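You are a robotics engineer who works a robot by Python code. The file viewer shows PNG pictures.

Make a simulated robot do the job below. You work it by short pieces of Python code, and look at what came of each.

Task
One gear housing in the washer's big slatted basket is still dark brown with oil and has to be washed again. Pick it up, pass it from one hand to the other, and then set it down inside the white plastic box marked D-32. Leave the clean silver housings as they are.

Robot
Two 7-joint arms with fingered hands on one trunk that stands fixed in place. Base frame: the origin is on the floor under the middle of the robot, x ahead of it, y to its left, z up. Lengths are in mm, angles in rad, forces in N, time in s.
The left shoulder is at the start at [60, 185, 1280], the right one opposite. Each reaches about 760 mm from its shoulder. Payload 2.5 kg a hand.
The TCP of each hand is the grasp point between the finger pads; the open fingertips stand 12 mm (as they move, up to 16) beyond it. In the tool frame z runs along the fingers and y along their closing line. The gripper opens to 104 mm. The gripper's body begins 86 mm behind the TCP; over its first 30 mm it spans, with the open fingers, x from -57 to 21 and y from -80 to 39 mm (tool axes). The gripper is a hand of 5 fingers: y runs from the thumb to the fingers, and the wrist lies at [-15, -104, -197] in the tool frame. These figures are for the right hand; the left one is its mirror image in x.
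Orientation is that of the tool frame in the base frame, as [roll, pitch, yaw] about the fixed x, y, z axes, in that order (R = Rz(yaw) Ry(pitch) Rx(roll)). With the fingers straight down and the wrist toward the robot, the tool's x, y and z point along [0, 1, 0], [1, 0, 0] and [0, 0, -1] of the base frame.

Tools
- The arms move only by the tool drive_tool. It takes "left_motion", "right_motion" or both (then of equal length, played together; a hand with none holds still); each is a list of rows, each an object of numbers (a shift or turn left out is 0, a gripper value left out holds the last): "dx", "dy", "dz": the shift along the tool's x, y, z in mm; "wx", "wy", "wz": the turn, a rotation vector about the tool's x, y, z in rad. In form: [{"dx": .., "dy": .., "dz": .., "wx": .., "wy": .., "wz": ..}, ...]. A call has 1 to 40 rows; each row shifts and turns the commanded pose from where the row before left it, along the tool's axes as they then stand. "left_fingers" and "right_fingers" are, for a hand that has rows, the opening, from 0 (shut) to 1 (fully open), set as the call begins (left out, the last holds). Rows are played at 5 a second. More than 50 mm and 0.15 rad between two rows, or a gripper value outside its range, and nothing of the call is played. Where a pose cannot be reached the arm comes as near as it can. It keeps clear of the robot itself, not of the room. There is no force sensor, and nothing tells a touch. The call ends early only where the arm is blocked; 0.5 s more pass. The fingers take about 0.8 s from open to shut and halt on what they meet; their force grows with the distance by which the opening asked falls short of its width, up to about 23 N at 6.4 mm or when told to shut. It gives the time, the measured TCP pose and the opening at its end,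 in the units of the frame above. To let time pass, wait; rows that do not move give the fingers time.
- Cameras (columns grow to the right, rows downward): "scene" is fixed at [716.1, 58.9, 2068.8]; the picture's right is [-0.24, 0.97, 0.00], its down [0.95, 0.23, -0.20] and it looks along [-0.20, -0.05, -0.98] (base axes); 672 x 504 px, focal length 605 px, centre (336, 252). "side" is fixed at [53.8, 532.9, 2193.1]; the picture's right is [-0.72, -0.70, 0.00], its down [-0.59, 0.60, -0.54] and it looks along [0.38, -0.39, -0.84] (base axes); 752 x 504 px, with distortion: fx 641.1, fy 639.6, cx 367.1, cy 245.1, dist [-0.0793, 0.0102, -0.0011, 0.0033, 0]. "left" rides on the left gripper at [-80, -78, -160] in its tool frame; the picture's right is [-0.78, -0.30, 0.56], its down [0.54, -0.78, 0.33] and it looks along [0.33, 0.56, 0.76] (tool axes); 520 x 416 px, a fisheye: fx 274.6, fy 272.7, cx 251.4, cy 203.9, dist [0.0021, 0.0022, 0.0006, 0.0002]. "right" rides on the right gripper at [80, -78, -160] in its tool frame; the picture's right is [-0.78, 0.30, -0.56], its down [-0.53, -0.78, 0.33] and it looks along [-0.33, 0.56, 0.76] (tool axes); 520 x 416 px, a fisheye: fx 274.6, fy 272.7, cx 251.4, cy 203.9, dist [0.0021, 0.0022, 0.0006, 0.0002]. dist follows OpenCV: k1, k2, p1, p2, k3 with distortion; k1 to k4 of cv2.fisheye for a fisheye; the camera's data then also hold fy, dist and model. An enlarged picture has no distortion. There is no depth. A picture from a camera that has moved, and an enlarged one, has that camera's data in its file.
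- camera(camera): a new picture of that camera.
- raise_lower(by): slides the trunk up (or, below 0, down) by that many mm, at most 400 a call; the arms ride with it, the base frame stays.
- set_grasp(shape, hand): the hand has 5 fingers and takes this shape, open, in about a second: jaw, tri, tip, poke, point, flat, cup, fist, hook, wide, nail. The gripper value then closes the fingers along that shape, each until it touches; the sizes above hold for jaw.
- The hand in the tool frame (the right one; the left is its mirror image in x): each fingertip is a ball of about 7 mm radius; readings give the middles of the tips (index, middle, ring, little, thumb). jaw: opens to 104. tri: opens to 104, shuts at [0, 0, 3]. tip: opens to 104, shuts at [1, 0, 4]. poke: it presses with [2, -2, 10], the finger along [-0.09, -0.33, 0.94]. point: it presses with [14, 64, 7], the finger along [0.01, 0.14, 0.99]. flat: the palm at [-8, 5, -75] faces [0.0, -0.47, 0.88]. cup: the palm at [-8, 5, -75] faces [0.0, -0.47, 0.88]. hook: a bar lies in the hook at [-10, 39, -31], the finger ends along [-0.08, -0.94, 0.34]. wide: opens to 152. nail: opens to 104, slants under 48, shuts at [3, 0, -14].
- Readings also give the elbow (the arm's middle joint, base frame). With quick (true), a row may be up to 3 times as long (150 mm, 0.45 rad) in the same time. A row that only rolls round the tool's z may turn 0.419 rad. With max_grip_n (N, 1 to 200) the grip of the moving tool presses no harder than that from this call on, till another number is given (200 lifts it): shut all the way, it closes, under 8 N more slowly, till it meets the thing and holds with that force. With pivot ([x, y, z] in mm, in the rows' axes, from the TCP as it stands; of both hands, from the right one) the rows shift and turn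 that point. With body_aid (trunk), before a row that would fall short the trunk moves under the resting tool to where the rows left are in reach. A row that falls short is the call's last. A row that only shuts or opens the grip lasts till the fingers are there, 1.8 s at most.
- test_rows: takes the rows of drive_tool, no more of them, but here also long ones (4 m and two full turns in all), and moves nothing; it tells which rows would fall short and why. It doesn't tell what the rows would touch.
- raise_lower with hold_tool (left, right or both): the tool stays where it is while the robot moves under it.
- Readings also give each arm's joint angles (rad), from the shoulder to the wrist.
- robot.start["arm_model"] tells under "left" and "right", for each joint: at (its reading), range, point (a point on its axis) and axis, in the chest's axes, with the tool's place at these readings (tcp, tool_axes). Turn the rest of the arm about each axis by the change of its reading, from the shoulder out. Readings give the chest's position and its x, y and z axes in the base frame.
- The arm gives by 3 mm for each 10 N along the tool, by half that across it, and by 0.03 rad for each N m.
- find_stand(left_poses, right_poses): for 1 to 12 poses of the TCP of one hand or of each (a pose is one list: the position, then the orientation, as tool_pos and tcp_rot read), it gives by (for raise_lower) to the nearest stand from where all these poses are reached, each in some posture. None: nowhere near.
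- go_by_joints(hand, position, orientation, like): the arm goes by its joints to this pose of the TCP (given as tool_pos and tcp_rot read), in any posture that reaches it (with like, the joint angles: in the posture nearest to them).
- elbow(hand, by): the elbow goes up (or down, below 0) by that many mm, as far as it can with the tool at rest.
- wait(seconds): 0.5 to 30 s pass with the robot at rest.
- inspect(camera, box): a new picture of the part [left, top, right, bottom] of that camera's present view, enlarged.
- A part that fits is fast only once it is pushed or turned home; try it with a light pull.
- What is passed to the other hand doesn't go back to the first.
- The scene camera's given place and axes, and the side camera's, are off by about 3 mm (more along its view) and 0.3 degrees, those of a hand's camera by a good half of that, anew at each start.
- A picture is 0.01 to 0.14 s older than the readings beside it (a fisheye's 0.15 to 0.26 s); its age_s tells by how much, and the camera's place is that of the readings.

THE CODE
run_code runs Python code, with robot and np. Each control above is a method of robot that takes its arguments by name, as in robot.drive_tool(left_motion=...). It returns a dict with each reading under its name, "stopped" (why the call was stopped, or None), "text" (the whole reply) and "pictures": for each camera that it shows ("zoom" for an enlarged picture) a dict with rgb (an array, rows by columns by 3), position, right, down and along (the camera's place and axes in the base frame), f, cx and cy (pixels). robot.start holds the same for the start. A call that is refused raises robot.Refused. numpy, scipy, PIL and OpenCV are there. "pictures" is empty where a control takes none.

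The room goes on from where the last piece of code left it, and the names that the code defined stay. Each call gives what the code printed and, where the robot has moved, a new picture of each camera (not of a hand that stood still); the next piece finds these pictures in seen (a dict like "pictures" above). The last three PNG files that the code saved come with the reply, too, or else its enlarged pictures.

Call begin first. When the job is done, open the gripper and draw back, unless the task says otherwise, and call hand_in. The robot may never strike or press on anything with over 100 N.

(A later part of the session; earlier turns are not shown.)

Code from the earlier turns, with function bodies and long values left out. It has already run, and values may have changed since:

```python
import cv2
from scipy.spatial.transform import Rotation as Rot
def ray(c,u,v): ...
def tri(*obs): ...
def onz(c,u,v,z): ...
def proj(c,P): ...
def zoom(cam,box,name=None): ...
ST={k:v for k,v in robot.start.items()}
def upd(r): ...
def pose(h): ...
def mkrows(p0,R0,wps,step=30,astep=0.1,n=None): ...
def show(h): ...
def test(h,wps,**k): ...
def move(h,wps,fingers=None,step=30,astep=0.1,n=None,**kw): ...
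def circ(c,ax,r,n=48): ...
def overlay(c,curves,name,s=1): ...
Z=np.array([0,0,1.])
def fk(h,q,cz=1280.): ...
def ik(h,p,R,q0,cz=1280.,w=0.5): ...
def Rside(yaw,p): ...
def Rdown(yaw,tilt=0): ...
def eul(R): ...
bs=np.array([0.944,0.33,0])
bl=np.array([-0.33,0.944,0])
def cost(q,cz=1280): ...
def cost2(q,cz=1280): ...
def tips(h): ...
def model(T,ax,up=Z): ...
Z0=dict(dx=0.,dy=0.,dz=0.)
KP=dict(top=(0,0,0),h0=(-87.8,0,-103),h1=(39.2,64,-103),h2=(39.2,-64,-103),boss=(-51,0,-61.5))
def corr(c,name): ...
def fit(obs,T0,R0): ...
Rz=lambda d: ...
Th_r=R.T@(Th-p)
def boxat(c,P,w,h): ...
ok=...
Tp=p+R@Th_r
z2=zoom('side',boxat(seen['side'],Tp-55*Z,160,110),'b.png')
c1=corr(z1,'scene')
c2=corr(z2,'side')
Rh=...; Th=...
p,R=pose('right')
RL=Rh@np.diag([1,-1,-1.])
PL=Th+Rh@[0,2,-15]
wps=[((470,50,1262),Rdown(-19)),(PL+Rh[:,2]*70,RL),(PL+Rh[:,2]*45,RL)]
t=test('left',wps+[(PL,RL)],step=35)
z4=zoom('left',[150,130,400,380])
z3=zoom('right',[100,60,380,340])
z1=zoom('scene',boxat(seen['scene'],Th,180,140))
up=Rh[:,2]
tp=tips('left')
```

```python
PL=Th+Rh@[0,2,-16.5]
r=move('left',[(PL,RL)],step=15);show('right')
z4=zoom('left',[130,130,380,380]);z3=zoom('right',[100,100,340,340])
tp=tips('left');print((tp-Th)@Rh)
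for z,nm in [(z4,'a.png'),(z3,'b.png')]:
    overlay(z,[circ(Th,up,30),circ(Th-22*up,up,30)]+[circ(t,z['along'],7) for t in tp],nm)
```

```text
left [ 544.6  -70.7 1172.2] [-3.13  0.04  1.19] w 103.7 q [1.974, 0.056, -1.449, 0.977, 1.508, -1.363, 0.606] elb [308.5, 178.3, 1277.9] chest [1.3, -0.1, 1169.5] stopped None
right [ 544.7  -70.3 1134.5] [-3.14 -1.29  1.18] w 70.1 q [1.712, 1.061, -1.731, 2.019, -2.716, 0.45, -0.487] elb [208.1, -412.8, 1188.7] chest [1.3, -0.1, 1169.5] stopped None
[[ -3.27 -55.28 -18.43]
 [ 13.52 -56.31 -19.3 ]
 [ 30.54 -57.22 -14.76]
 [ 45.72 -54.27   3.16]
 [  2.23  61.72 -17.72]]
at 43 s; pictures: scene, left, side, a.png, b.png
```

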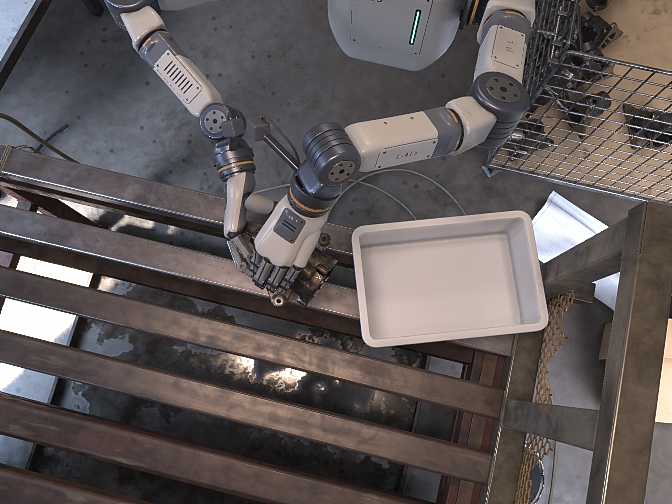

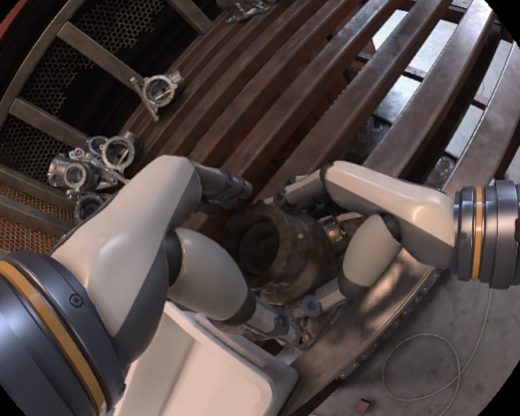

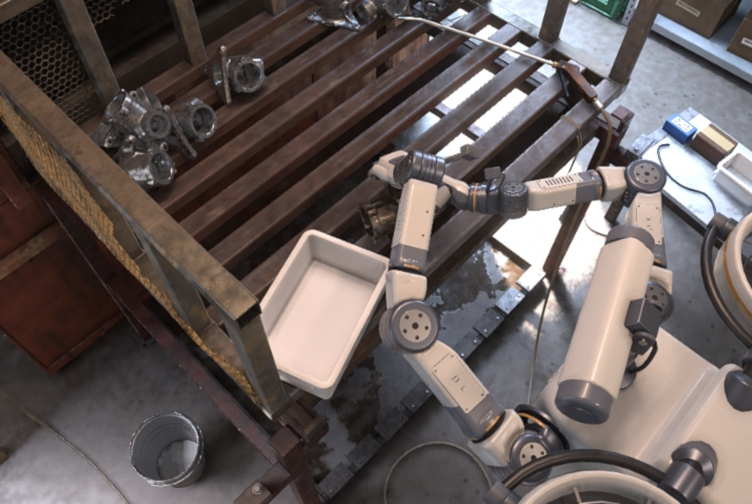

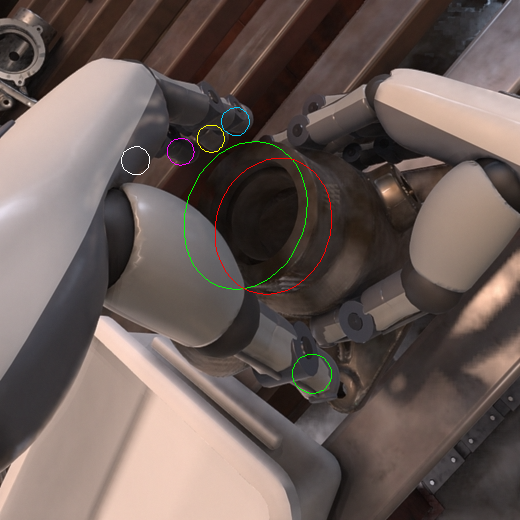

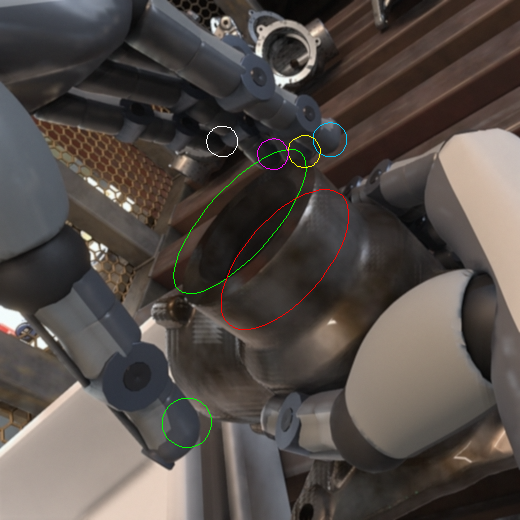

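```python
p,R=pose('left')
r=move('left',[(p+Rh@[-1.5,0,-3],None)])
r=upd(robot.drive_tool(left_motion=[Z0]*3,left_fingers=0.0));show('left');show('right');print(ST['left_fingertips'],ST['right_fingertips'])
z4=zoom('left',[130,130,380,380],'a.png');z3=zoom('right',[100,100,340,340],'b.png')
tp=tips('left');print((tp-Th)@Rh)
```

```text
left [ 543.3  -72.8 1170. ] [-3.13  0.04  1.19] w 103.7 q [1.97, 0.056, -1.45, 0.986, 1.504, -1.36, 0.613] elb [307.5, 179.7, 1279.5] chest [1.3, -0.3, 1169.5] stopped None
left [ 543.3  -72.4 1170.3] [-3.13  0.04  1.19] w 51.4 q [1.97, 0.056, -1.449, 0.986, 1.504, -1.36, 0.611] elb [307.5, 179.7, 1279.5] chest [1.3, -0.2, 1169.5] stopped None
right [ 544.7  -70.5 1134.5] [-3.14 -1.29  1.19] w 70.2 q [1.712, 1.061, -1.731, 2.018, -2.716, 0.447, -0.489] elb [206.1, -412.3, 1188.2] chest [1.3, -0.2, 1169.5] stopped None
[[-5.5, 37.7, 3.4], [11.2, 36.2, 4.3], [27.1, 31.4, 0.7], [43.9, 33.7, -12.2], [0.2, -30.9, 3.9]] [[5.1, 56.7, 3.7], [-12.3, 46.0, 3.9], [-29.1, 48.0, 0.7], [-42.3, 47.8, -14.0], [-0.9, -39.0, 3.2]]
[[ -4.77 -34.52 -20.69]
 [ 11.93 -33.07 -21.67]
 [ 27.86 -28.3  -18.15]
 [ 44.7  -30.59  -5.31]
 [  1.11  34.06 -21.49]]
at 46 s; pictures: scene, left, side, a.png, b.png
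```

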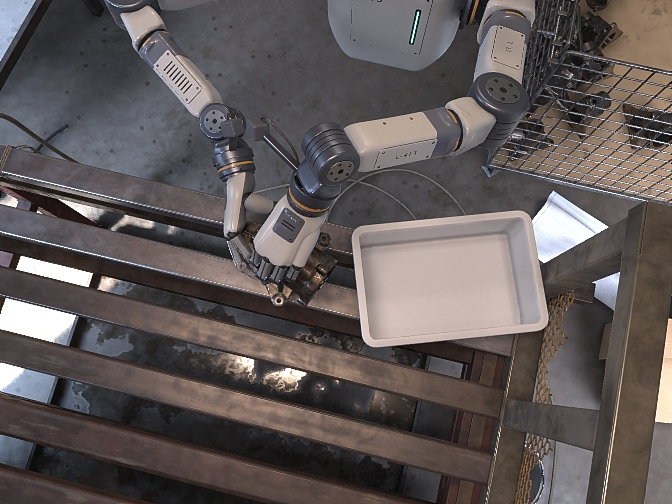

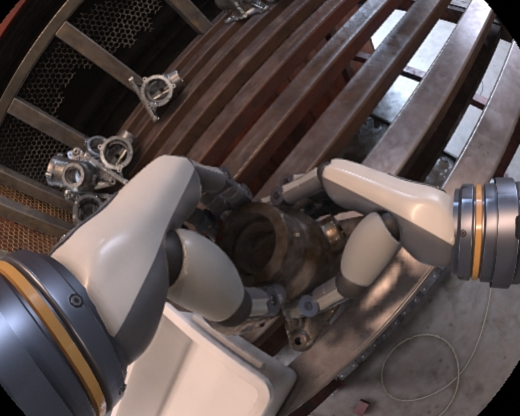

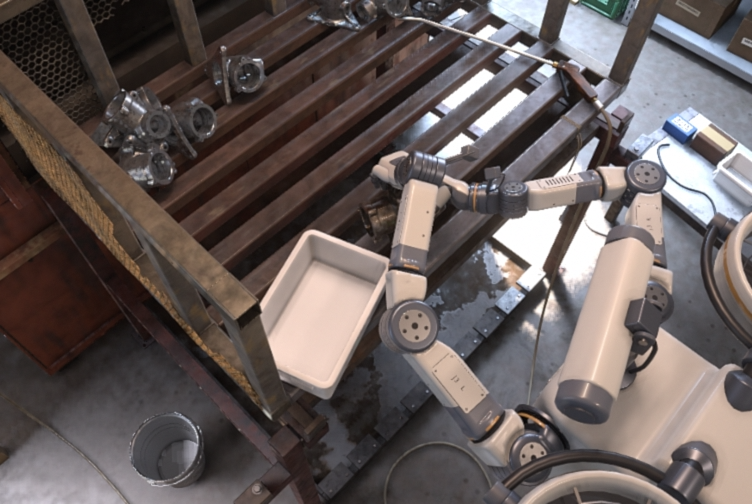

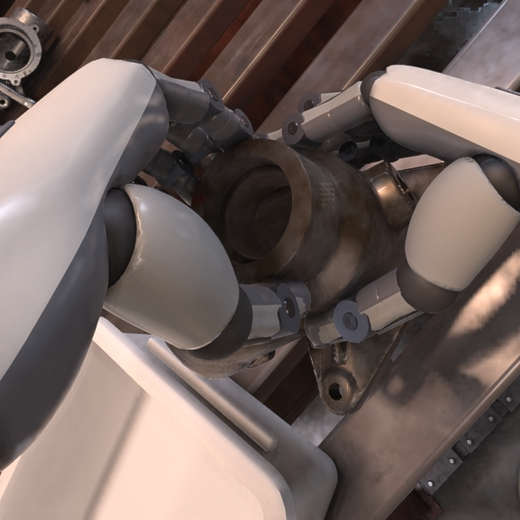

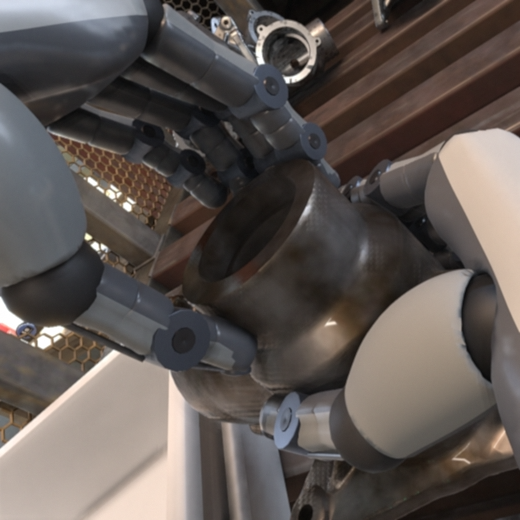

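```python
zb1=corr(zoom('scene',[340,195,560,360]),'scene');zb2=corr(zoom('side',[240,215,420,410]),'side')
def rect(c,yaw,L,W,z):
    l=np.array([np.cos(yaw),np.sin(yaw),0]);s=np.array([np.sin(yaw),-np.cos(yaw),0])
    return np.array([[c[0],c[1],z]+i*l*L/2+j*s*W/2 for i,j in[(-1,-1),(-1,1),(1,1),(1,-1),(-1,-1)]])
for uv in [(150,104),(480,76),(65,200),(87,400),(200,430),(560,396),(573,130),(610,340)]: print(uv,onz(zb1,*uv,1103))
for uv in [(150,152),(450,124),(515,170),(545,370)]: print('floor',uv,onz(zb1,*uv,1011))
yb=np.radians(109.3);Bc=np.array([516.5,195.])
for z,nm in [(zb1,'a.png'),(zb2,'b.png')]:
    overlay(z,[rect(Bc,yb,276,177,1103),rect(Bc,yb,266,167,1011)],nm)
```

```text
(150, 104) [ 461.7   85.  1103. ]
(480, 76) [ 404.6  254.7 1103. ]
(65, 200) [ 523.7   52.5 1103. ]
(87, 400) [ 624.3   87.7 1103. ]
(200, 430) [ 625.6  148.2 1103. ]
(560, 396) [ 564.2  326.6 1103. ]
(573, 130) [ 422.3  308.7 1103. ]
(610, 340) [ 529.2  347.  1103. ]
floor (150, 152) [ 465.8   94.  1011. ]
floor (450, 124) [ 407.8  261.7 1011. ]
floor (515, 170) [ 426.1  303.8 1011. ]
floor (545, 370) [ 537.2  341.4 1011. ]
at 46 s; pictures: a.png, b.png
```

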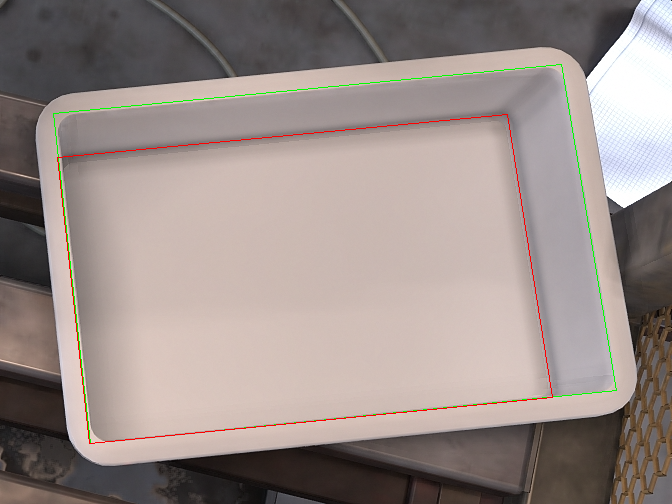

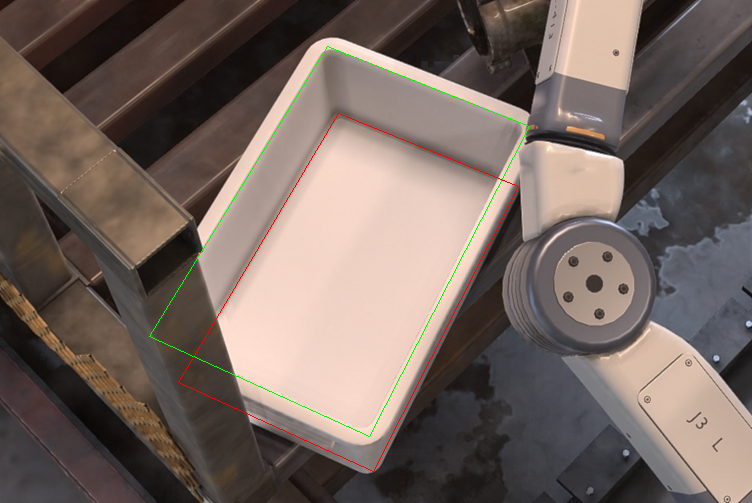

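```python
r=upd(robot.raise_lower(by=-34));show('left');show('right')
za=zoom('left',[130,130,380,380],'a.png')
r=upd(robot.drive_tool(right_motion=[Z0]*2,right_fingers=1.0));show('left');show('right');print(ST['left_fingertips'],ST['right_fingertips'])
z4=zoom('left',[130,130,380,380],'b.png');z3=zoom('right',[100,100,340,340],'c.png')
```

```text
left [ 543.1  -72.3 1135.4] [-3.13  0.04  1.19] w 50.6 q [1.983, 0.056, -1.475, 0.984, 1.527, -1.347, 0.611] elb [307.3, 181.8, 1245.5] chest [0.7, -0.2, 1136.6] stopped None
right [ 545.7  -70.  1100.9] [-3.14 -1.29  1.19] w 70.2 q [1.714, 1.061, -1.735, 2.018, -2.724, 0.447, -0.478] elb [206.0, -412.5, 1157.6] chest [0.7, -0.2, 1136.6] stopped None
left [ 545.3  -72.8 1131. ] [-3.12  0.04  1.19] w 48.6 q [1.976, 0.058, -1.477, 0.99, 1.525, -1.344, 0.616] elb [306.0, 180.6, 1243.1] chest [0.7, -0.2, 1136.6] stopped None
right [ 545.4  -70.  1098.5] [ 3.13 -1.29  1.2 ] w 94.9 q [1.71, 1.061, -1.731, 2.023, -2.731, 0.457, -0.478] elb [206.0, -412.5, 1157.6] chest [0.7, -0.2, 1136.6] stopped None
[[-5.5, 37.7, 3.4], [11.0, 34.9, 4.8], [27.1, 31.4, 0.7], [43.9, 33.7, -12.2], [-1.3, -30.9, 3.5]] [[5.9, 59.1, 2.1], [-11.1, 59.5, 3.7], [-28.5, 59.2, 0.5], [-42.8, 58.2, -19.8], [-0.3, -59.3, 1.1]]
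at 50 s; pictures: scene, right, left, side, a.png, b.png, c.png
```

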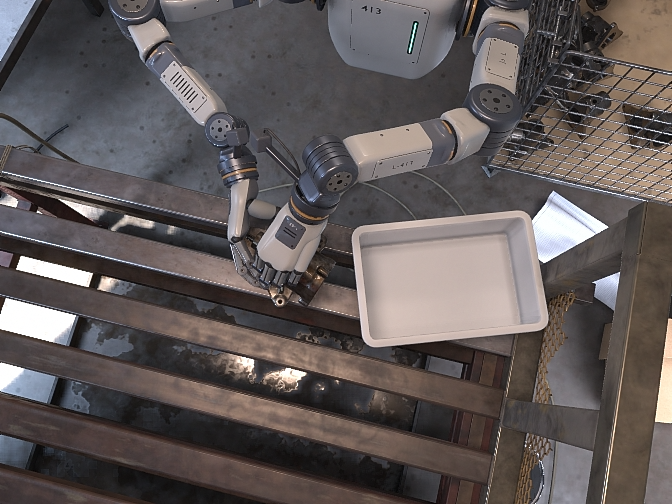

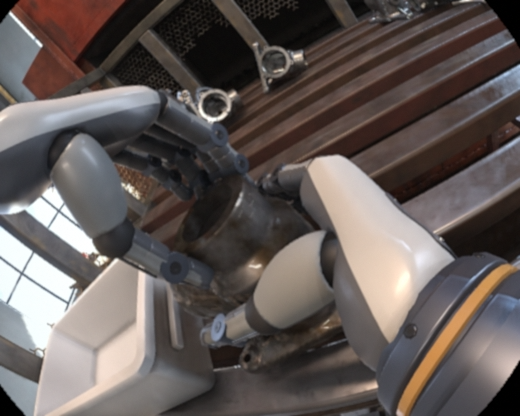

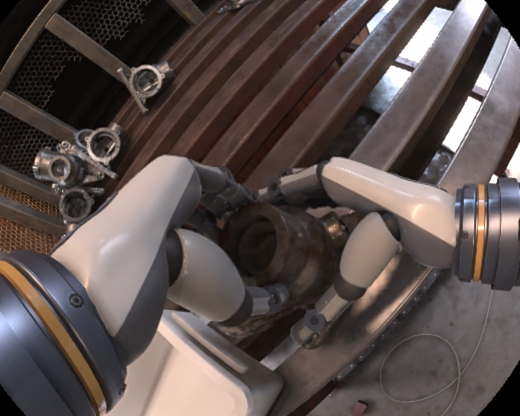

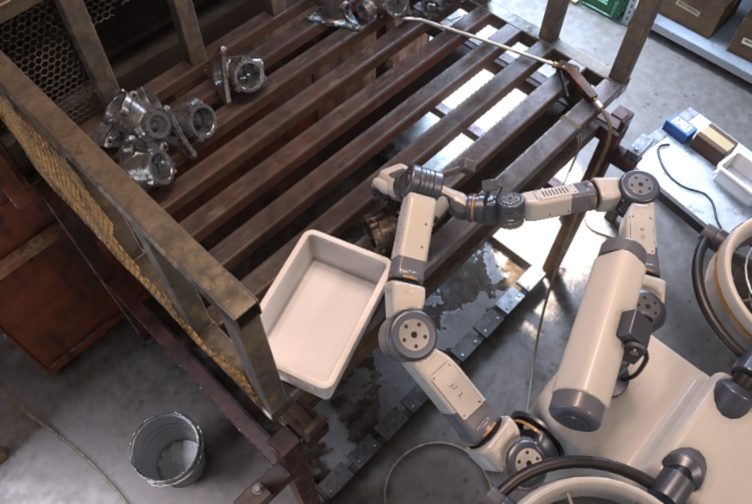

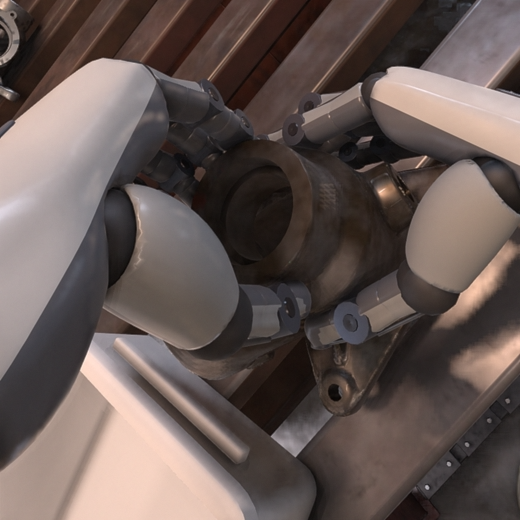

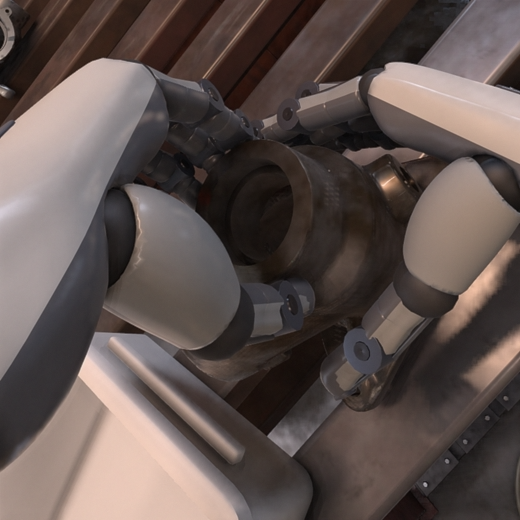

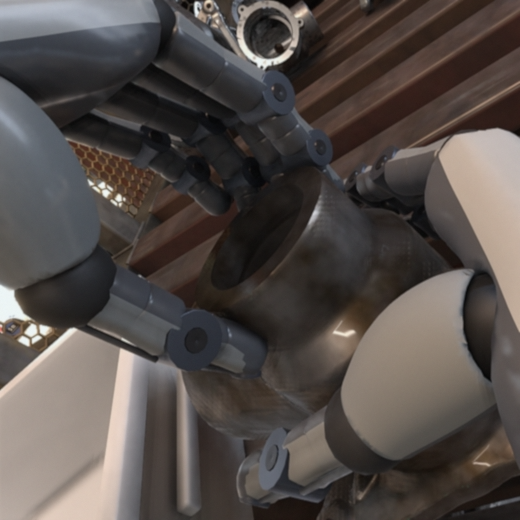

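```python
p,R=pose('right')
wps=[(p-50*R[:,2],None),(p-130*R[:,2]+[10,0,10],None)]
t=test('right',wps,step=28)
if 'every row' in t['text']:
    r=move('right',wps,step=28);show('left');print(ST['left_fingertips'])
    za=zoom('left',[130,130,380,380],'a.png');z3=zoom('right',[60,130,330,400],'b.png')
    z1=zoom('scene',[230,200,370,330],'c.png')
```

```text
every row is in reach
right fingertips at the last pose, as now bent (base frame): [[564.0, -205.0, 1150.0], [563.0, -208.0, 1133.0], [561.0, -215.0, 1117.0], [551.0, -237.0, 1109.0], [454.0, -164.0, 1144.0]]
right [ 508.7 -189.7 1144.3] [ 3.13 -1.29  1.2 ] w 94.9 q [2.108, 1.445, -1.965, 2.023, -1.613, 0.318, -1.581] elb [106.6, -451.6, 1155.5] chest [0.6, -1.2, 1135.6] stopped None
left [ 545.2  -72.9 1131. ] [-3.12  0.04  1.19] w 49.3 q [1.976, 0.058, -1.477, 0.986, 1.527, -1.346, 0.614] elb [306.0, 180.6, 1243.1] chest [0.6, -1.2, 1135.6] stopped None
[[-4.6, 38.1, 3.8], [10.7, 34.8, 3.9], [27.1, 31.4, 0.7], [43.9, 33.7, -12.2], [-0.5, -30.8, 2.9]]
at 55 s; pictures: scene, right, side, a.png, b.png, c.png
```

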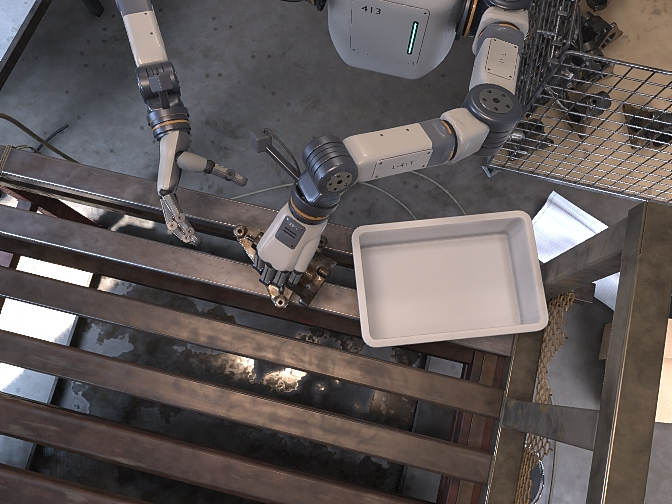

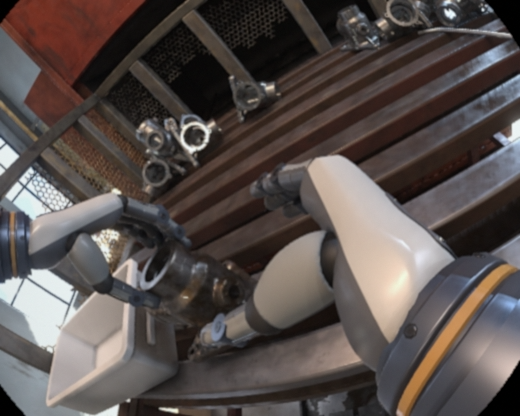

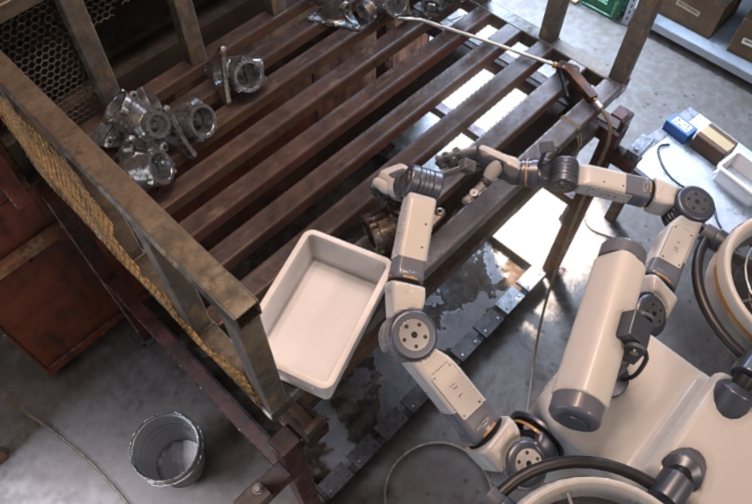

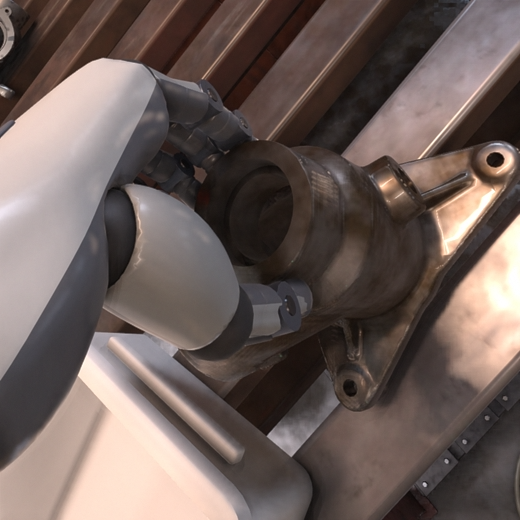

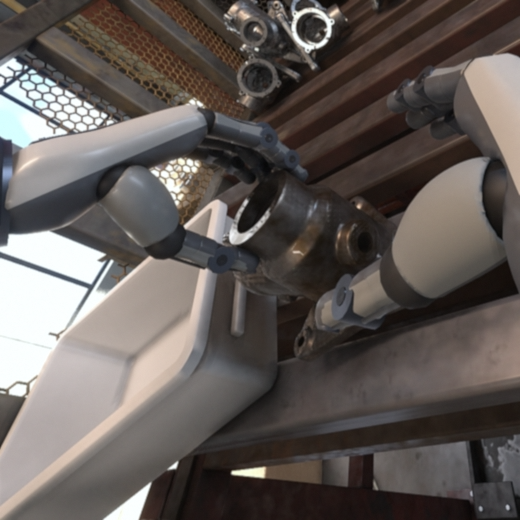

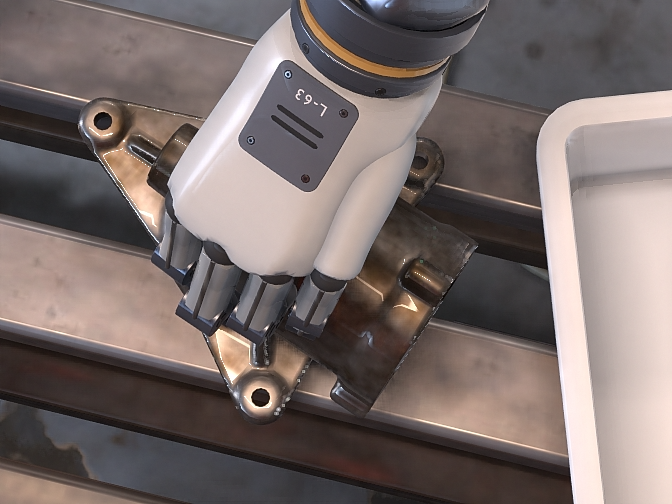

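```python
c1=corr(z1,'scene')
p,R=pose('left')
Th,Rh=fit([(c1,'h0',(102,121)),(c1,'h2',(260,397)),(c1,'h1',(421,163)),(za,'h0',(495,159)),(za,'h1',(349,387)),(za,'top',(255,210)),(z3,'boss',(364,243)),(z3,'top',(256,209))],p+18*Z,Rz(68))
Th_l=R.T@(Th-p);Rh_l=R.T@Rh;print(Th_l,Rh_l)
FOOT=np.array([[-87.8,0,-116],[39.2,64,-116],[39.2,-64,-116]])
print(Th+FOOT@Rh.T)
def lpose(Tw,Rw):
    R=Rw@Rh_l.T;return np.array(Tw)-R@Th_l,R
```

```text
T [ 540.13  -77.55 1146.72] rpy deg [-1.77  2.04 70.4 ] res 5.8
[ -6.78  -3.27 -15.42] [[ 1.   -0.03 -0.  ]
 [-0.03 -1.   -0.05]
 [-0.    0.05 -1.  ]]
[[ 512.69 -165.29 1033.97]
 [ 494.97  -24.34 1027.48]
 [ 615.55  -67.11 1031.43]]
at 55 s; pictures: none, as the robot has not moved
```

```python
obs=[(c1,'h0',(102,121)),(c1,'h2',(260,397)),(c1,'h1',(421,163)),(za,'h0',(495,159)),(za,'h1',(349,387)),(za,'top',(255,211)),(z3,'top',(256,208)),(z3,'h1',(301,342))]
Th,Rh=fit(obs,p+18*Z,Rz(68))
for c,k,uv in obs: print(k,proj(c,Th+Rh@np.array(KP[k]))[0]-uv)
print('h0',tri((c1,102,121),(za,495,159)),'h1',tri((c1,421,163),(za,349,387),(z3,301,342)),'top',tri((za,255,211),(z3,256,208)))
def model2(T,R):
    up=R[:,2];a=R[:,0]
    return [circ(T,up,30),circ(T-61*up+85*a,a,39)]+[circ(T+R@np.array(KP[k]),up,4) for k in('h0','h1','h2')]+[circ(T-61.5*up-51*a,a,15)]
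for z,nm in [(za,'a.png'),(z3,'b.png'),(c1,'c.png')]: overlay(z,model2(Th,Rh),nm)
```

```text
T [ 540.86  -77.18 1145.99] rpy deg [-1.32  2.44 70.68] res 6.0
h0 [-0.16  1.72]
h2 [-2.46 -0.49]
h1 [-3.82 -3.66]
h0 [-1.11  2.2 ]
h1 [-2.11  4.4 ]
top [-0.4   4.72]
top [ 4.08 -3.31]
h1 [ 0.98 -6.01]
h0 (array([ 512.3, -165.1, 1049. ]), [0.6, 0.6]) h1 (array([ 493.8,  -22.7, 1036.6]), [1.1, 3.0, 3.4]) top (array([ 537.6,  -78.9, 1149.7]), [2.0, 2.0])
at 55 s; pictures: a.png, b.png, c.png
```

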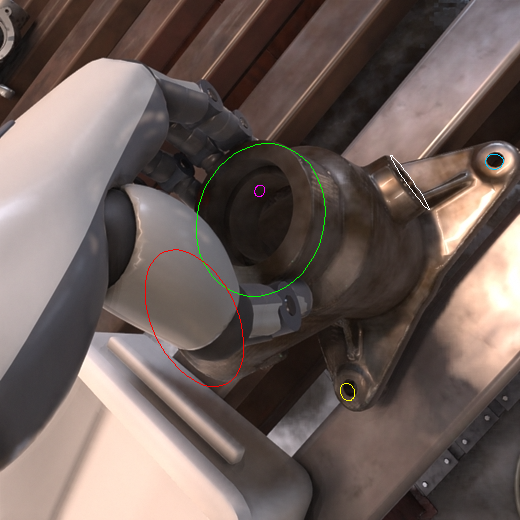

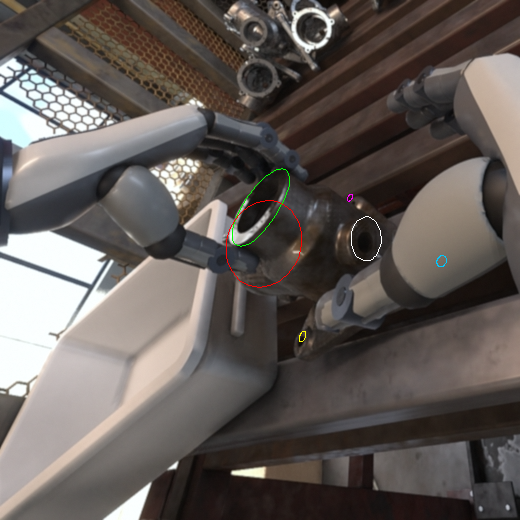

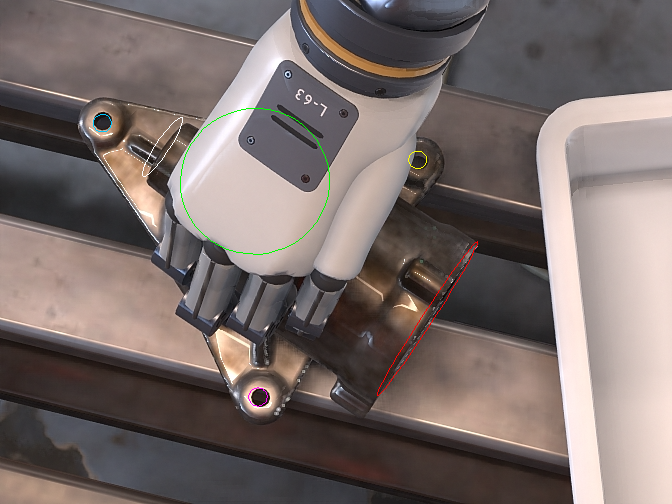

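```python
p,R=pose('left');Th_l=R.T@(Th-p);Rh_l=R.T@Rh
Tbox=np.array([504.6,179.,1011+116.]);Rbox=Rz(83.3)
r=upd(robot.raise_lower(by=115));show('left')
Pa,Ra=lpose(Tbox+[0,0,132],Rbox);Pb,_=lpose(Tbox,Rbox);print(Pa,Pb,eul(Ra))
t=test('left',[(Pa,Ra),(Pb,Ra)],step=22,astep=0.05)
if 'every row' in t['text']:
    p,R=pose('left')
    r=move('left',[(p+(Pa-p)*0.04,None),(p+(Pa-p)*0.96,Ra),(Pa,Ra)],step=24,astep=0.05);print(ST['left_fingertips'])
za=zoom('left',[130,130,380,380],'a.png');z1=zoom('scene',[340,190,560,360],'b.png');z2=zoom('side',[240,215,420,410],'c.png')
```

```text
left [ 545.2  -73.  1248.8] [-3.12  0.04  1.2 ] w 49.3 q [1.981, 0.051, -1.47, 0.972, 1.529, -1.354, 0.606] elb [306.3, 179.4, 1360.4] chest [1.2, -0.3, 1251.0] stopped None
[ 507.64  184.79 1244.2 ] [ 507.64  184.79 1112.2 ] [-3.099321678172415, -0.003592024797066884, 1.414122085109483]
every row is in reach
left fingertips at the last pose, as now bent (base frame): [[544.0, 174.0, 1108.0], [543.0, 190.0, 1108.0], [542.0, 207.0, 1113.0], [547.0, 222.0, 1125.0], [477.0, 190.0, 1112.0]]
left [ 506.3  186.2 1246.3] [-3.1  -0.01  1.42] w 48.9 q [2.0, 0.833, -1.461, 1.562, 1.522, -1.499, 0.59] elb [239.0, 370.8, 1335.0] chest [0.5, -0.2, 1252.0] stopped None
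[[-4.6, 38.1, 3.8], [10.7, 34.8, 3.9], [27.1, 31.4, 0.7], [43.9, 33.7, -12.2], [-0.5, -30.8, 2.9]]
at 62 s; pictures: scene, right, left, side, a.png, b.png, c.png
```

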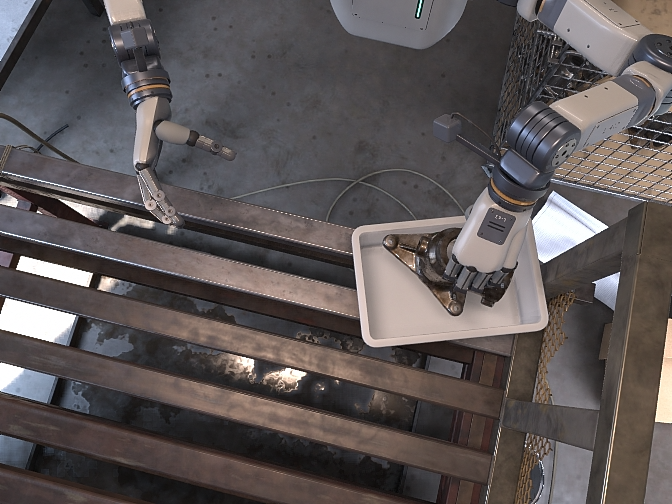

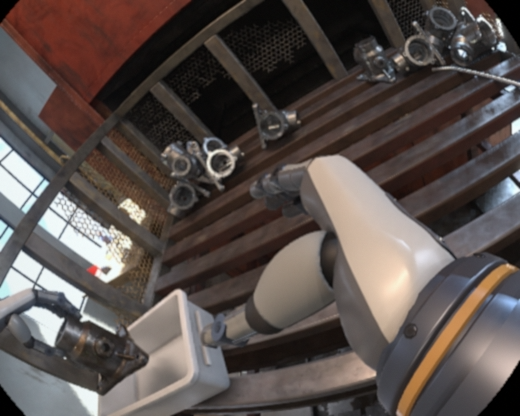

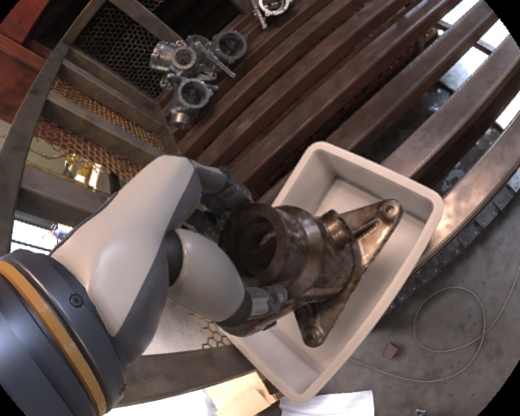

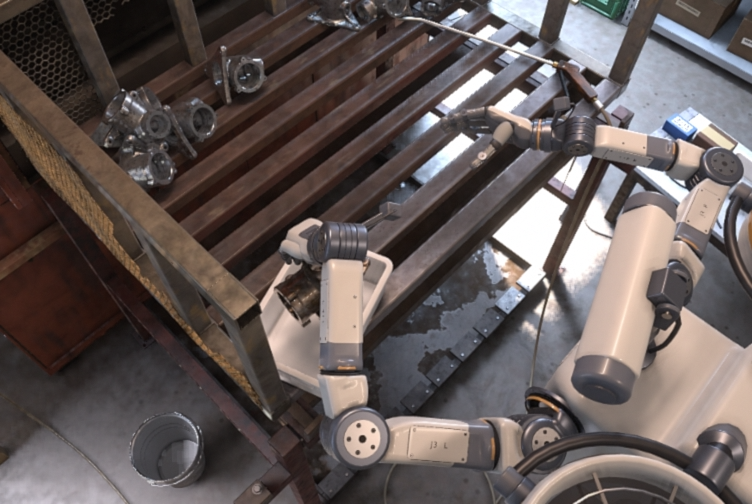

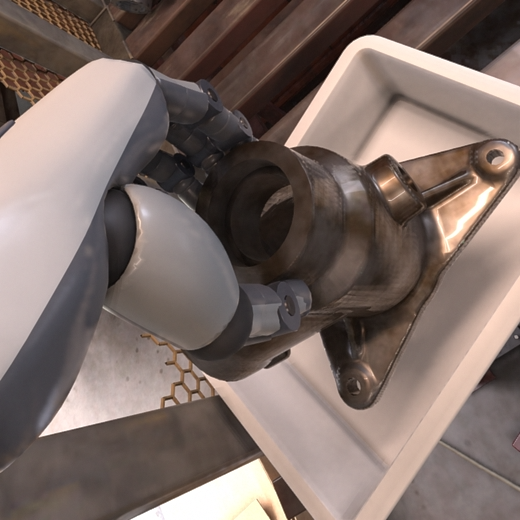

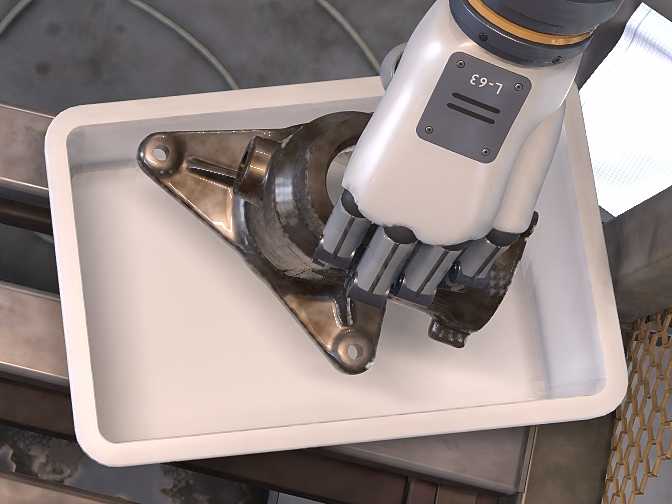

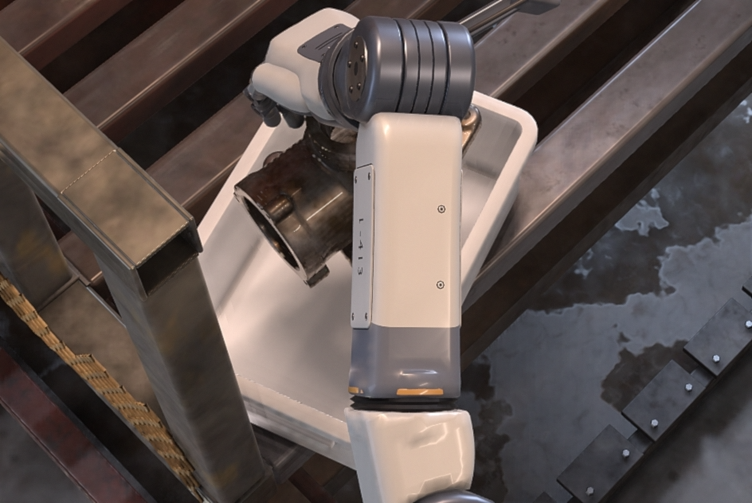

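```python
c1=corr(z1,'scene');p,R=pose('left')
Th,Rh=fit([(c1,'h0',(160,153)),(c1,'h2',(354,351)),(za,'h0',(495,157)),(za,'h1',(355,385)),(za,'top',(256,211))],p+R@Th_l,R@Rh_l)
print('predicted',p+R@Th_l,Rot.from_matrix(R@Rh_l).as_euler('xyz',degrees=True))
def inbox(P): 
    d=np.atleast_2d(P)-np.array([516.5,195.3,1011]);return np.stack([d@bs,d@bl,d[:,2]],1)
print(inbox(Th+FOOT@Rh.T));print(inbox(Th+np.array([[85,46,-61],[85,-46,-61]])@Rh.T))
print(inbox(tri((c1,160,153),(za,495,157))[0]))
z5=zoom('left',[200,120,460,416])
overlay(z5,[rect(Bc,yb,275,176,1103),rect(Bc,yb,262,164,1011)],'a.png')
```

```text
T [ 507.14  178.67 1256.16] rpy deg [ 1.58  1.51 84.28] res 2.5
predicted [ 503.3   180.38 1261.1 ] [ 0.07 -0.08 83.47]
[[-55.58 -93.59 131.56]
 [-59.93  48.55 129.97]
 [ 56.01  -5.58 126.45]]
[[-22.3   83.12 183.23]
 [ 61.03  44.21 180.7 ]]
[[-55.43 -92.81 146.5 ]]
at 64 s; pictures: a.png
```

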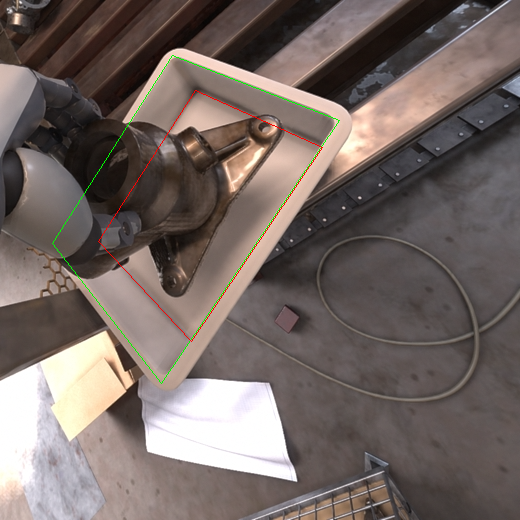

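```python
p,R=pose('left');Th_l=R.T@(Th-p);Rh_l=R.T@Rh
R2=Rz(-0.8)@R;p2=p+2*bs+4*bl
r=move('left',[(p2-15*Z,R2),(p2-100*Z,R2),(p2-112*Z,R2)],step=15);print(ST['left_fingertips'])
za=zoom('left',[130,130,380,380],'a.png');z1=zoom('scene',[340,190,560,360],'b.png');z5=zoom('left',[200,120,500,416],'c.png')
```

```text
left [ 508.3  189.1 1132.7] [-3.1  -0.01  1.4 ] w 48.9 q [1.78, 0.963, -1.546, 1.777, 1.351, -1.262, 0.686] elb [228.5, 395.5, 1288.1] chest [0.5, -0.4, 1252.4] stopped None
[[-4.6, 38.1, 3.8], [10.7, 34.8, 3.9], [27.1, 31.4, 0.7], [43.9, 33.7, -12.2], [1.0, -29.2, 2.9]]
at 69 s; pictures: scene, left, side, a.png, b.png, c.png
```

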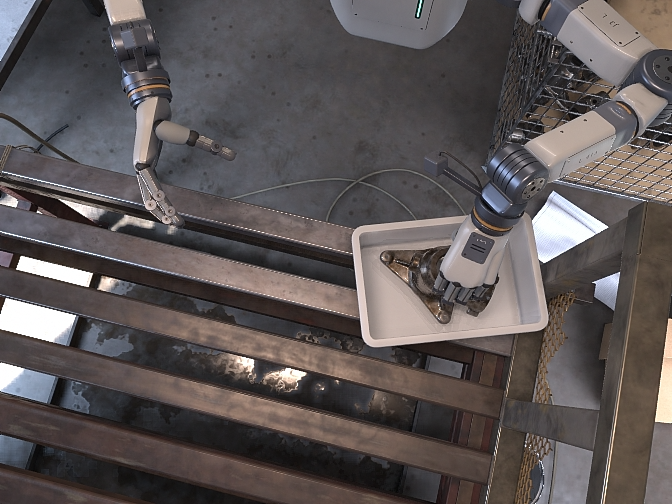

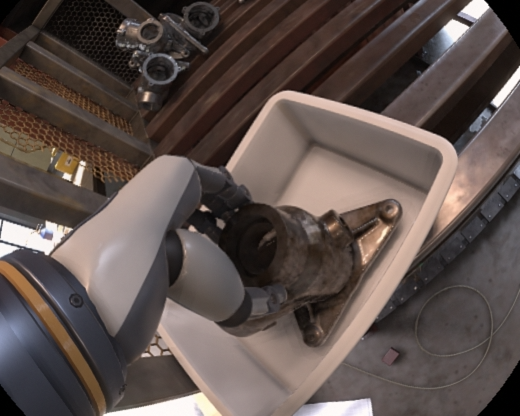

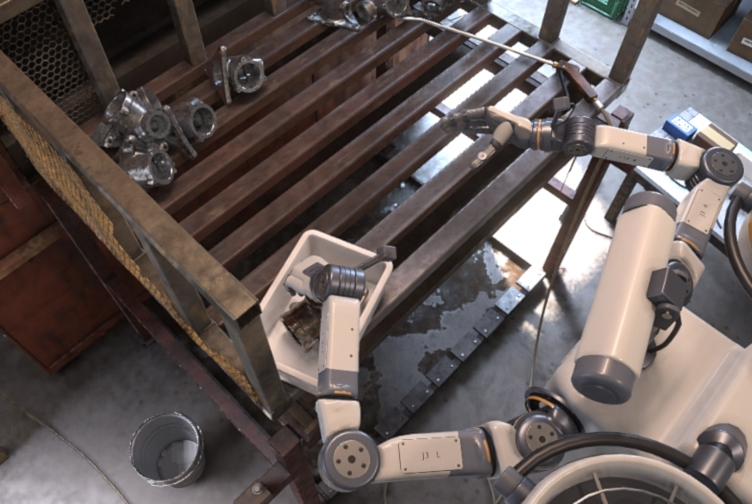

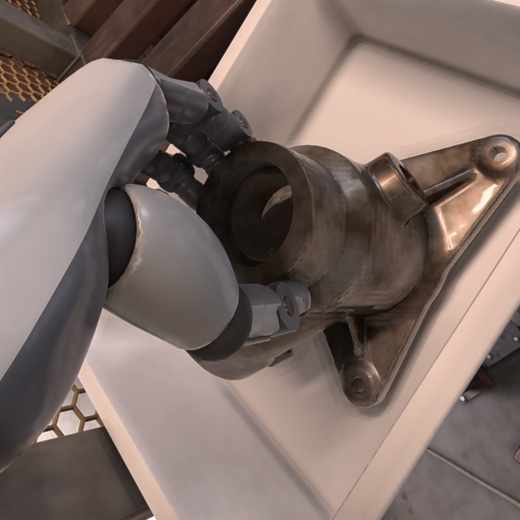

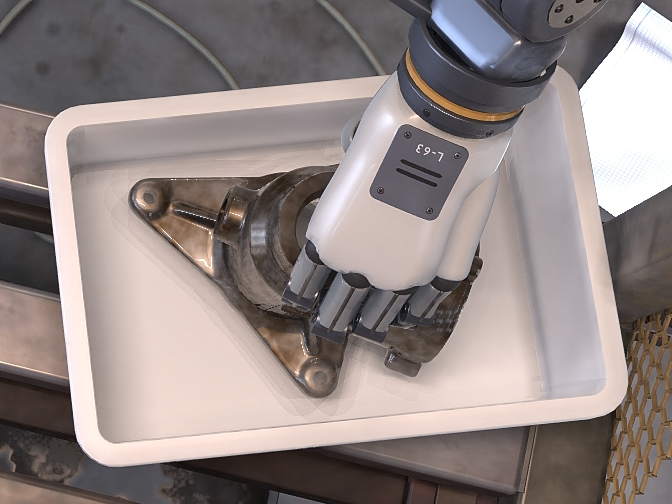

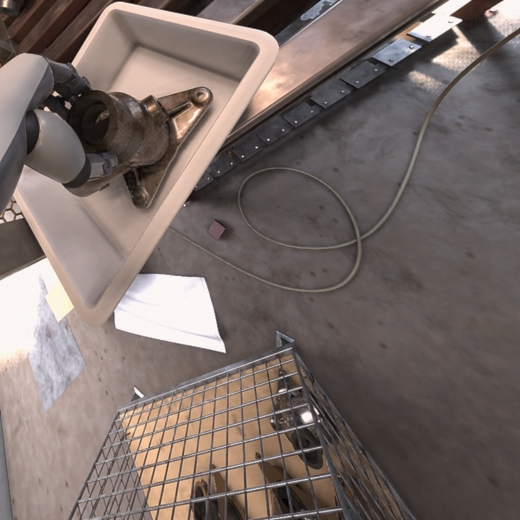

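```python
g0=cv2.cvtColor(za['rgb'],cv2.COLOR_RGB2GRAY)
def track(z,uv,rad=20,s=25):
    g=cv2.cvtColor(z['rgb'],cv2.COLOR_RGB2GRAY);u,v=uv
    t=g0[v-rad:v+rad,u-rad:u+rad];u0=max(0,u-rad-s);v0=max(0,v-rad-s)
    m=cv2.matchTemplate(g[v0:v+rad+s,u0:u+rad+s],t,cv2.TM_CCOEFF_NORMED);_,mx,_,l=cv2.minMaxLoc(m)
    return (l[0]+u0+rad-u,l[1]+v0+rad-v,round(mx,2))
def down(d):
    p,R=pose('left');v=R.T@np.array([0,0,-d])
    r=upd(robot.drive_tool(left_motion=[dict(dx=float(v[0]/2),dy=float(v[1]/2),dz=float(v[2]/2))]*2));show('left')
    z=zoom('left',[130,130,380,380],'a.png');print(track(z,(494,155)),track(z,(357,383)),track(z,(290,200)));return z
z=down(10);z=down(5)
z1=zoom('scene',[340,190,560,360],'b.png')
```

```text
left [ 508.   190.3 1123. ] [-3.1  -0.01  1.4 ] w 48.9 q [1.759, 0.967, -1.553, 1.785, 1.332, -1.243, 0.695] elb [226.8, 395.2, 1284.7] chest [0.6, -0.3, 1252.3] stopped None
(0, -2, 0.95) (2, 0, 0.98) (0, 0, 0.95)
left [ 507.7  189.3 1118.9] [-3.1  -0.01  1.4 ] w 48.9 q [1.749, 0.969, -1.557, 1.794, 1.321, -1.234, 0.703] elb [226.0, 395.6, 1284.1] chest [0.5, -0.4, 1252.3] stopped None
(-1, -1, 0.87) (1, 0, 0.96) (1, 0, 0.85)
at 74 s; pictures: scene, left, side, a.png, b.png
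```

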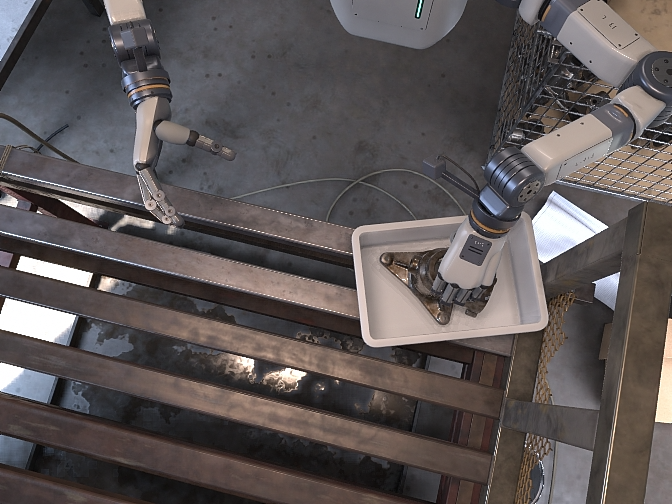

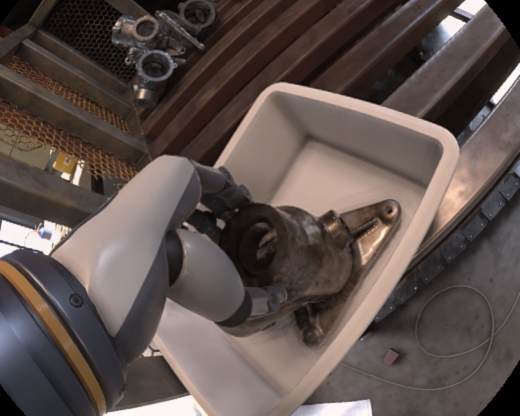

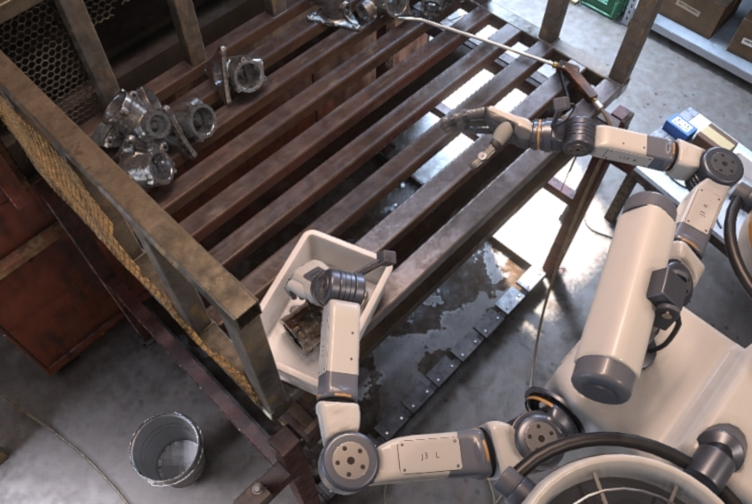

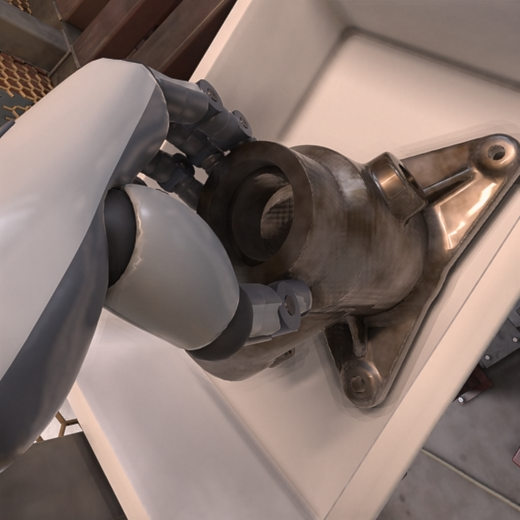

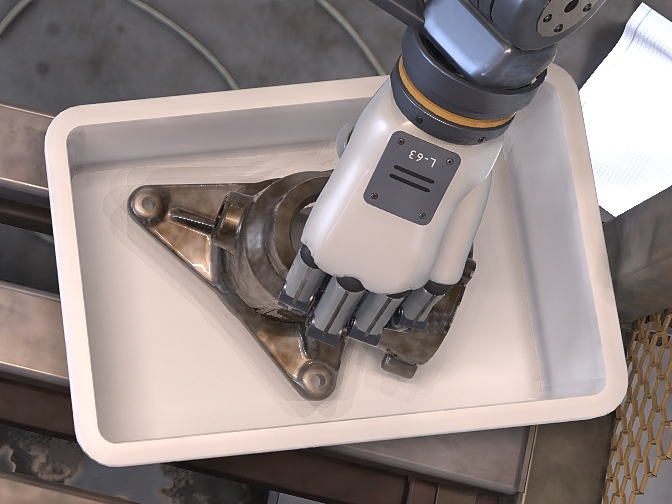

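```python
z=down(4);z=down(4)
z1=zoom('scene',[340,190,560,360],'b.png')
```

```text
left [ 507.2  188.3 1116.2] [-3.1  -0.01  1.4 ] w 48.9 q [1.742, 0.972, -1.557, 1.796, 1.312, -1.225, 0.705] elb [225.3, 399.3, 1280.8] chest [0.2, -0.5, 1252.4] stopped None
(-6, 2, 0.82) (-3, 1, 0.94) (-2, 1, 0.62)
left [ 506.9  189.1 1112.9] [-3.11 -0.01  1.4 ] w 48.9 q [1.733, 0.976, -1.56, 1.805, 1.302, -1.216, 0.712] elb [224.9, 393.7, 1278.5] chest [1.1, -1.0, 1251.8] stopped None
(-12, 5, 0.82) (-10, 0, 0.91) (-2, 22, 0.5)
at 78 s; pictures: scene, left, side, a.png, b.png
```

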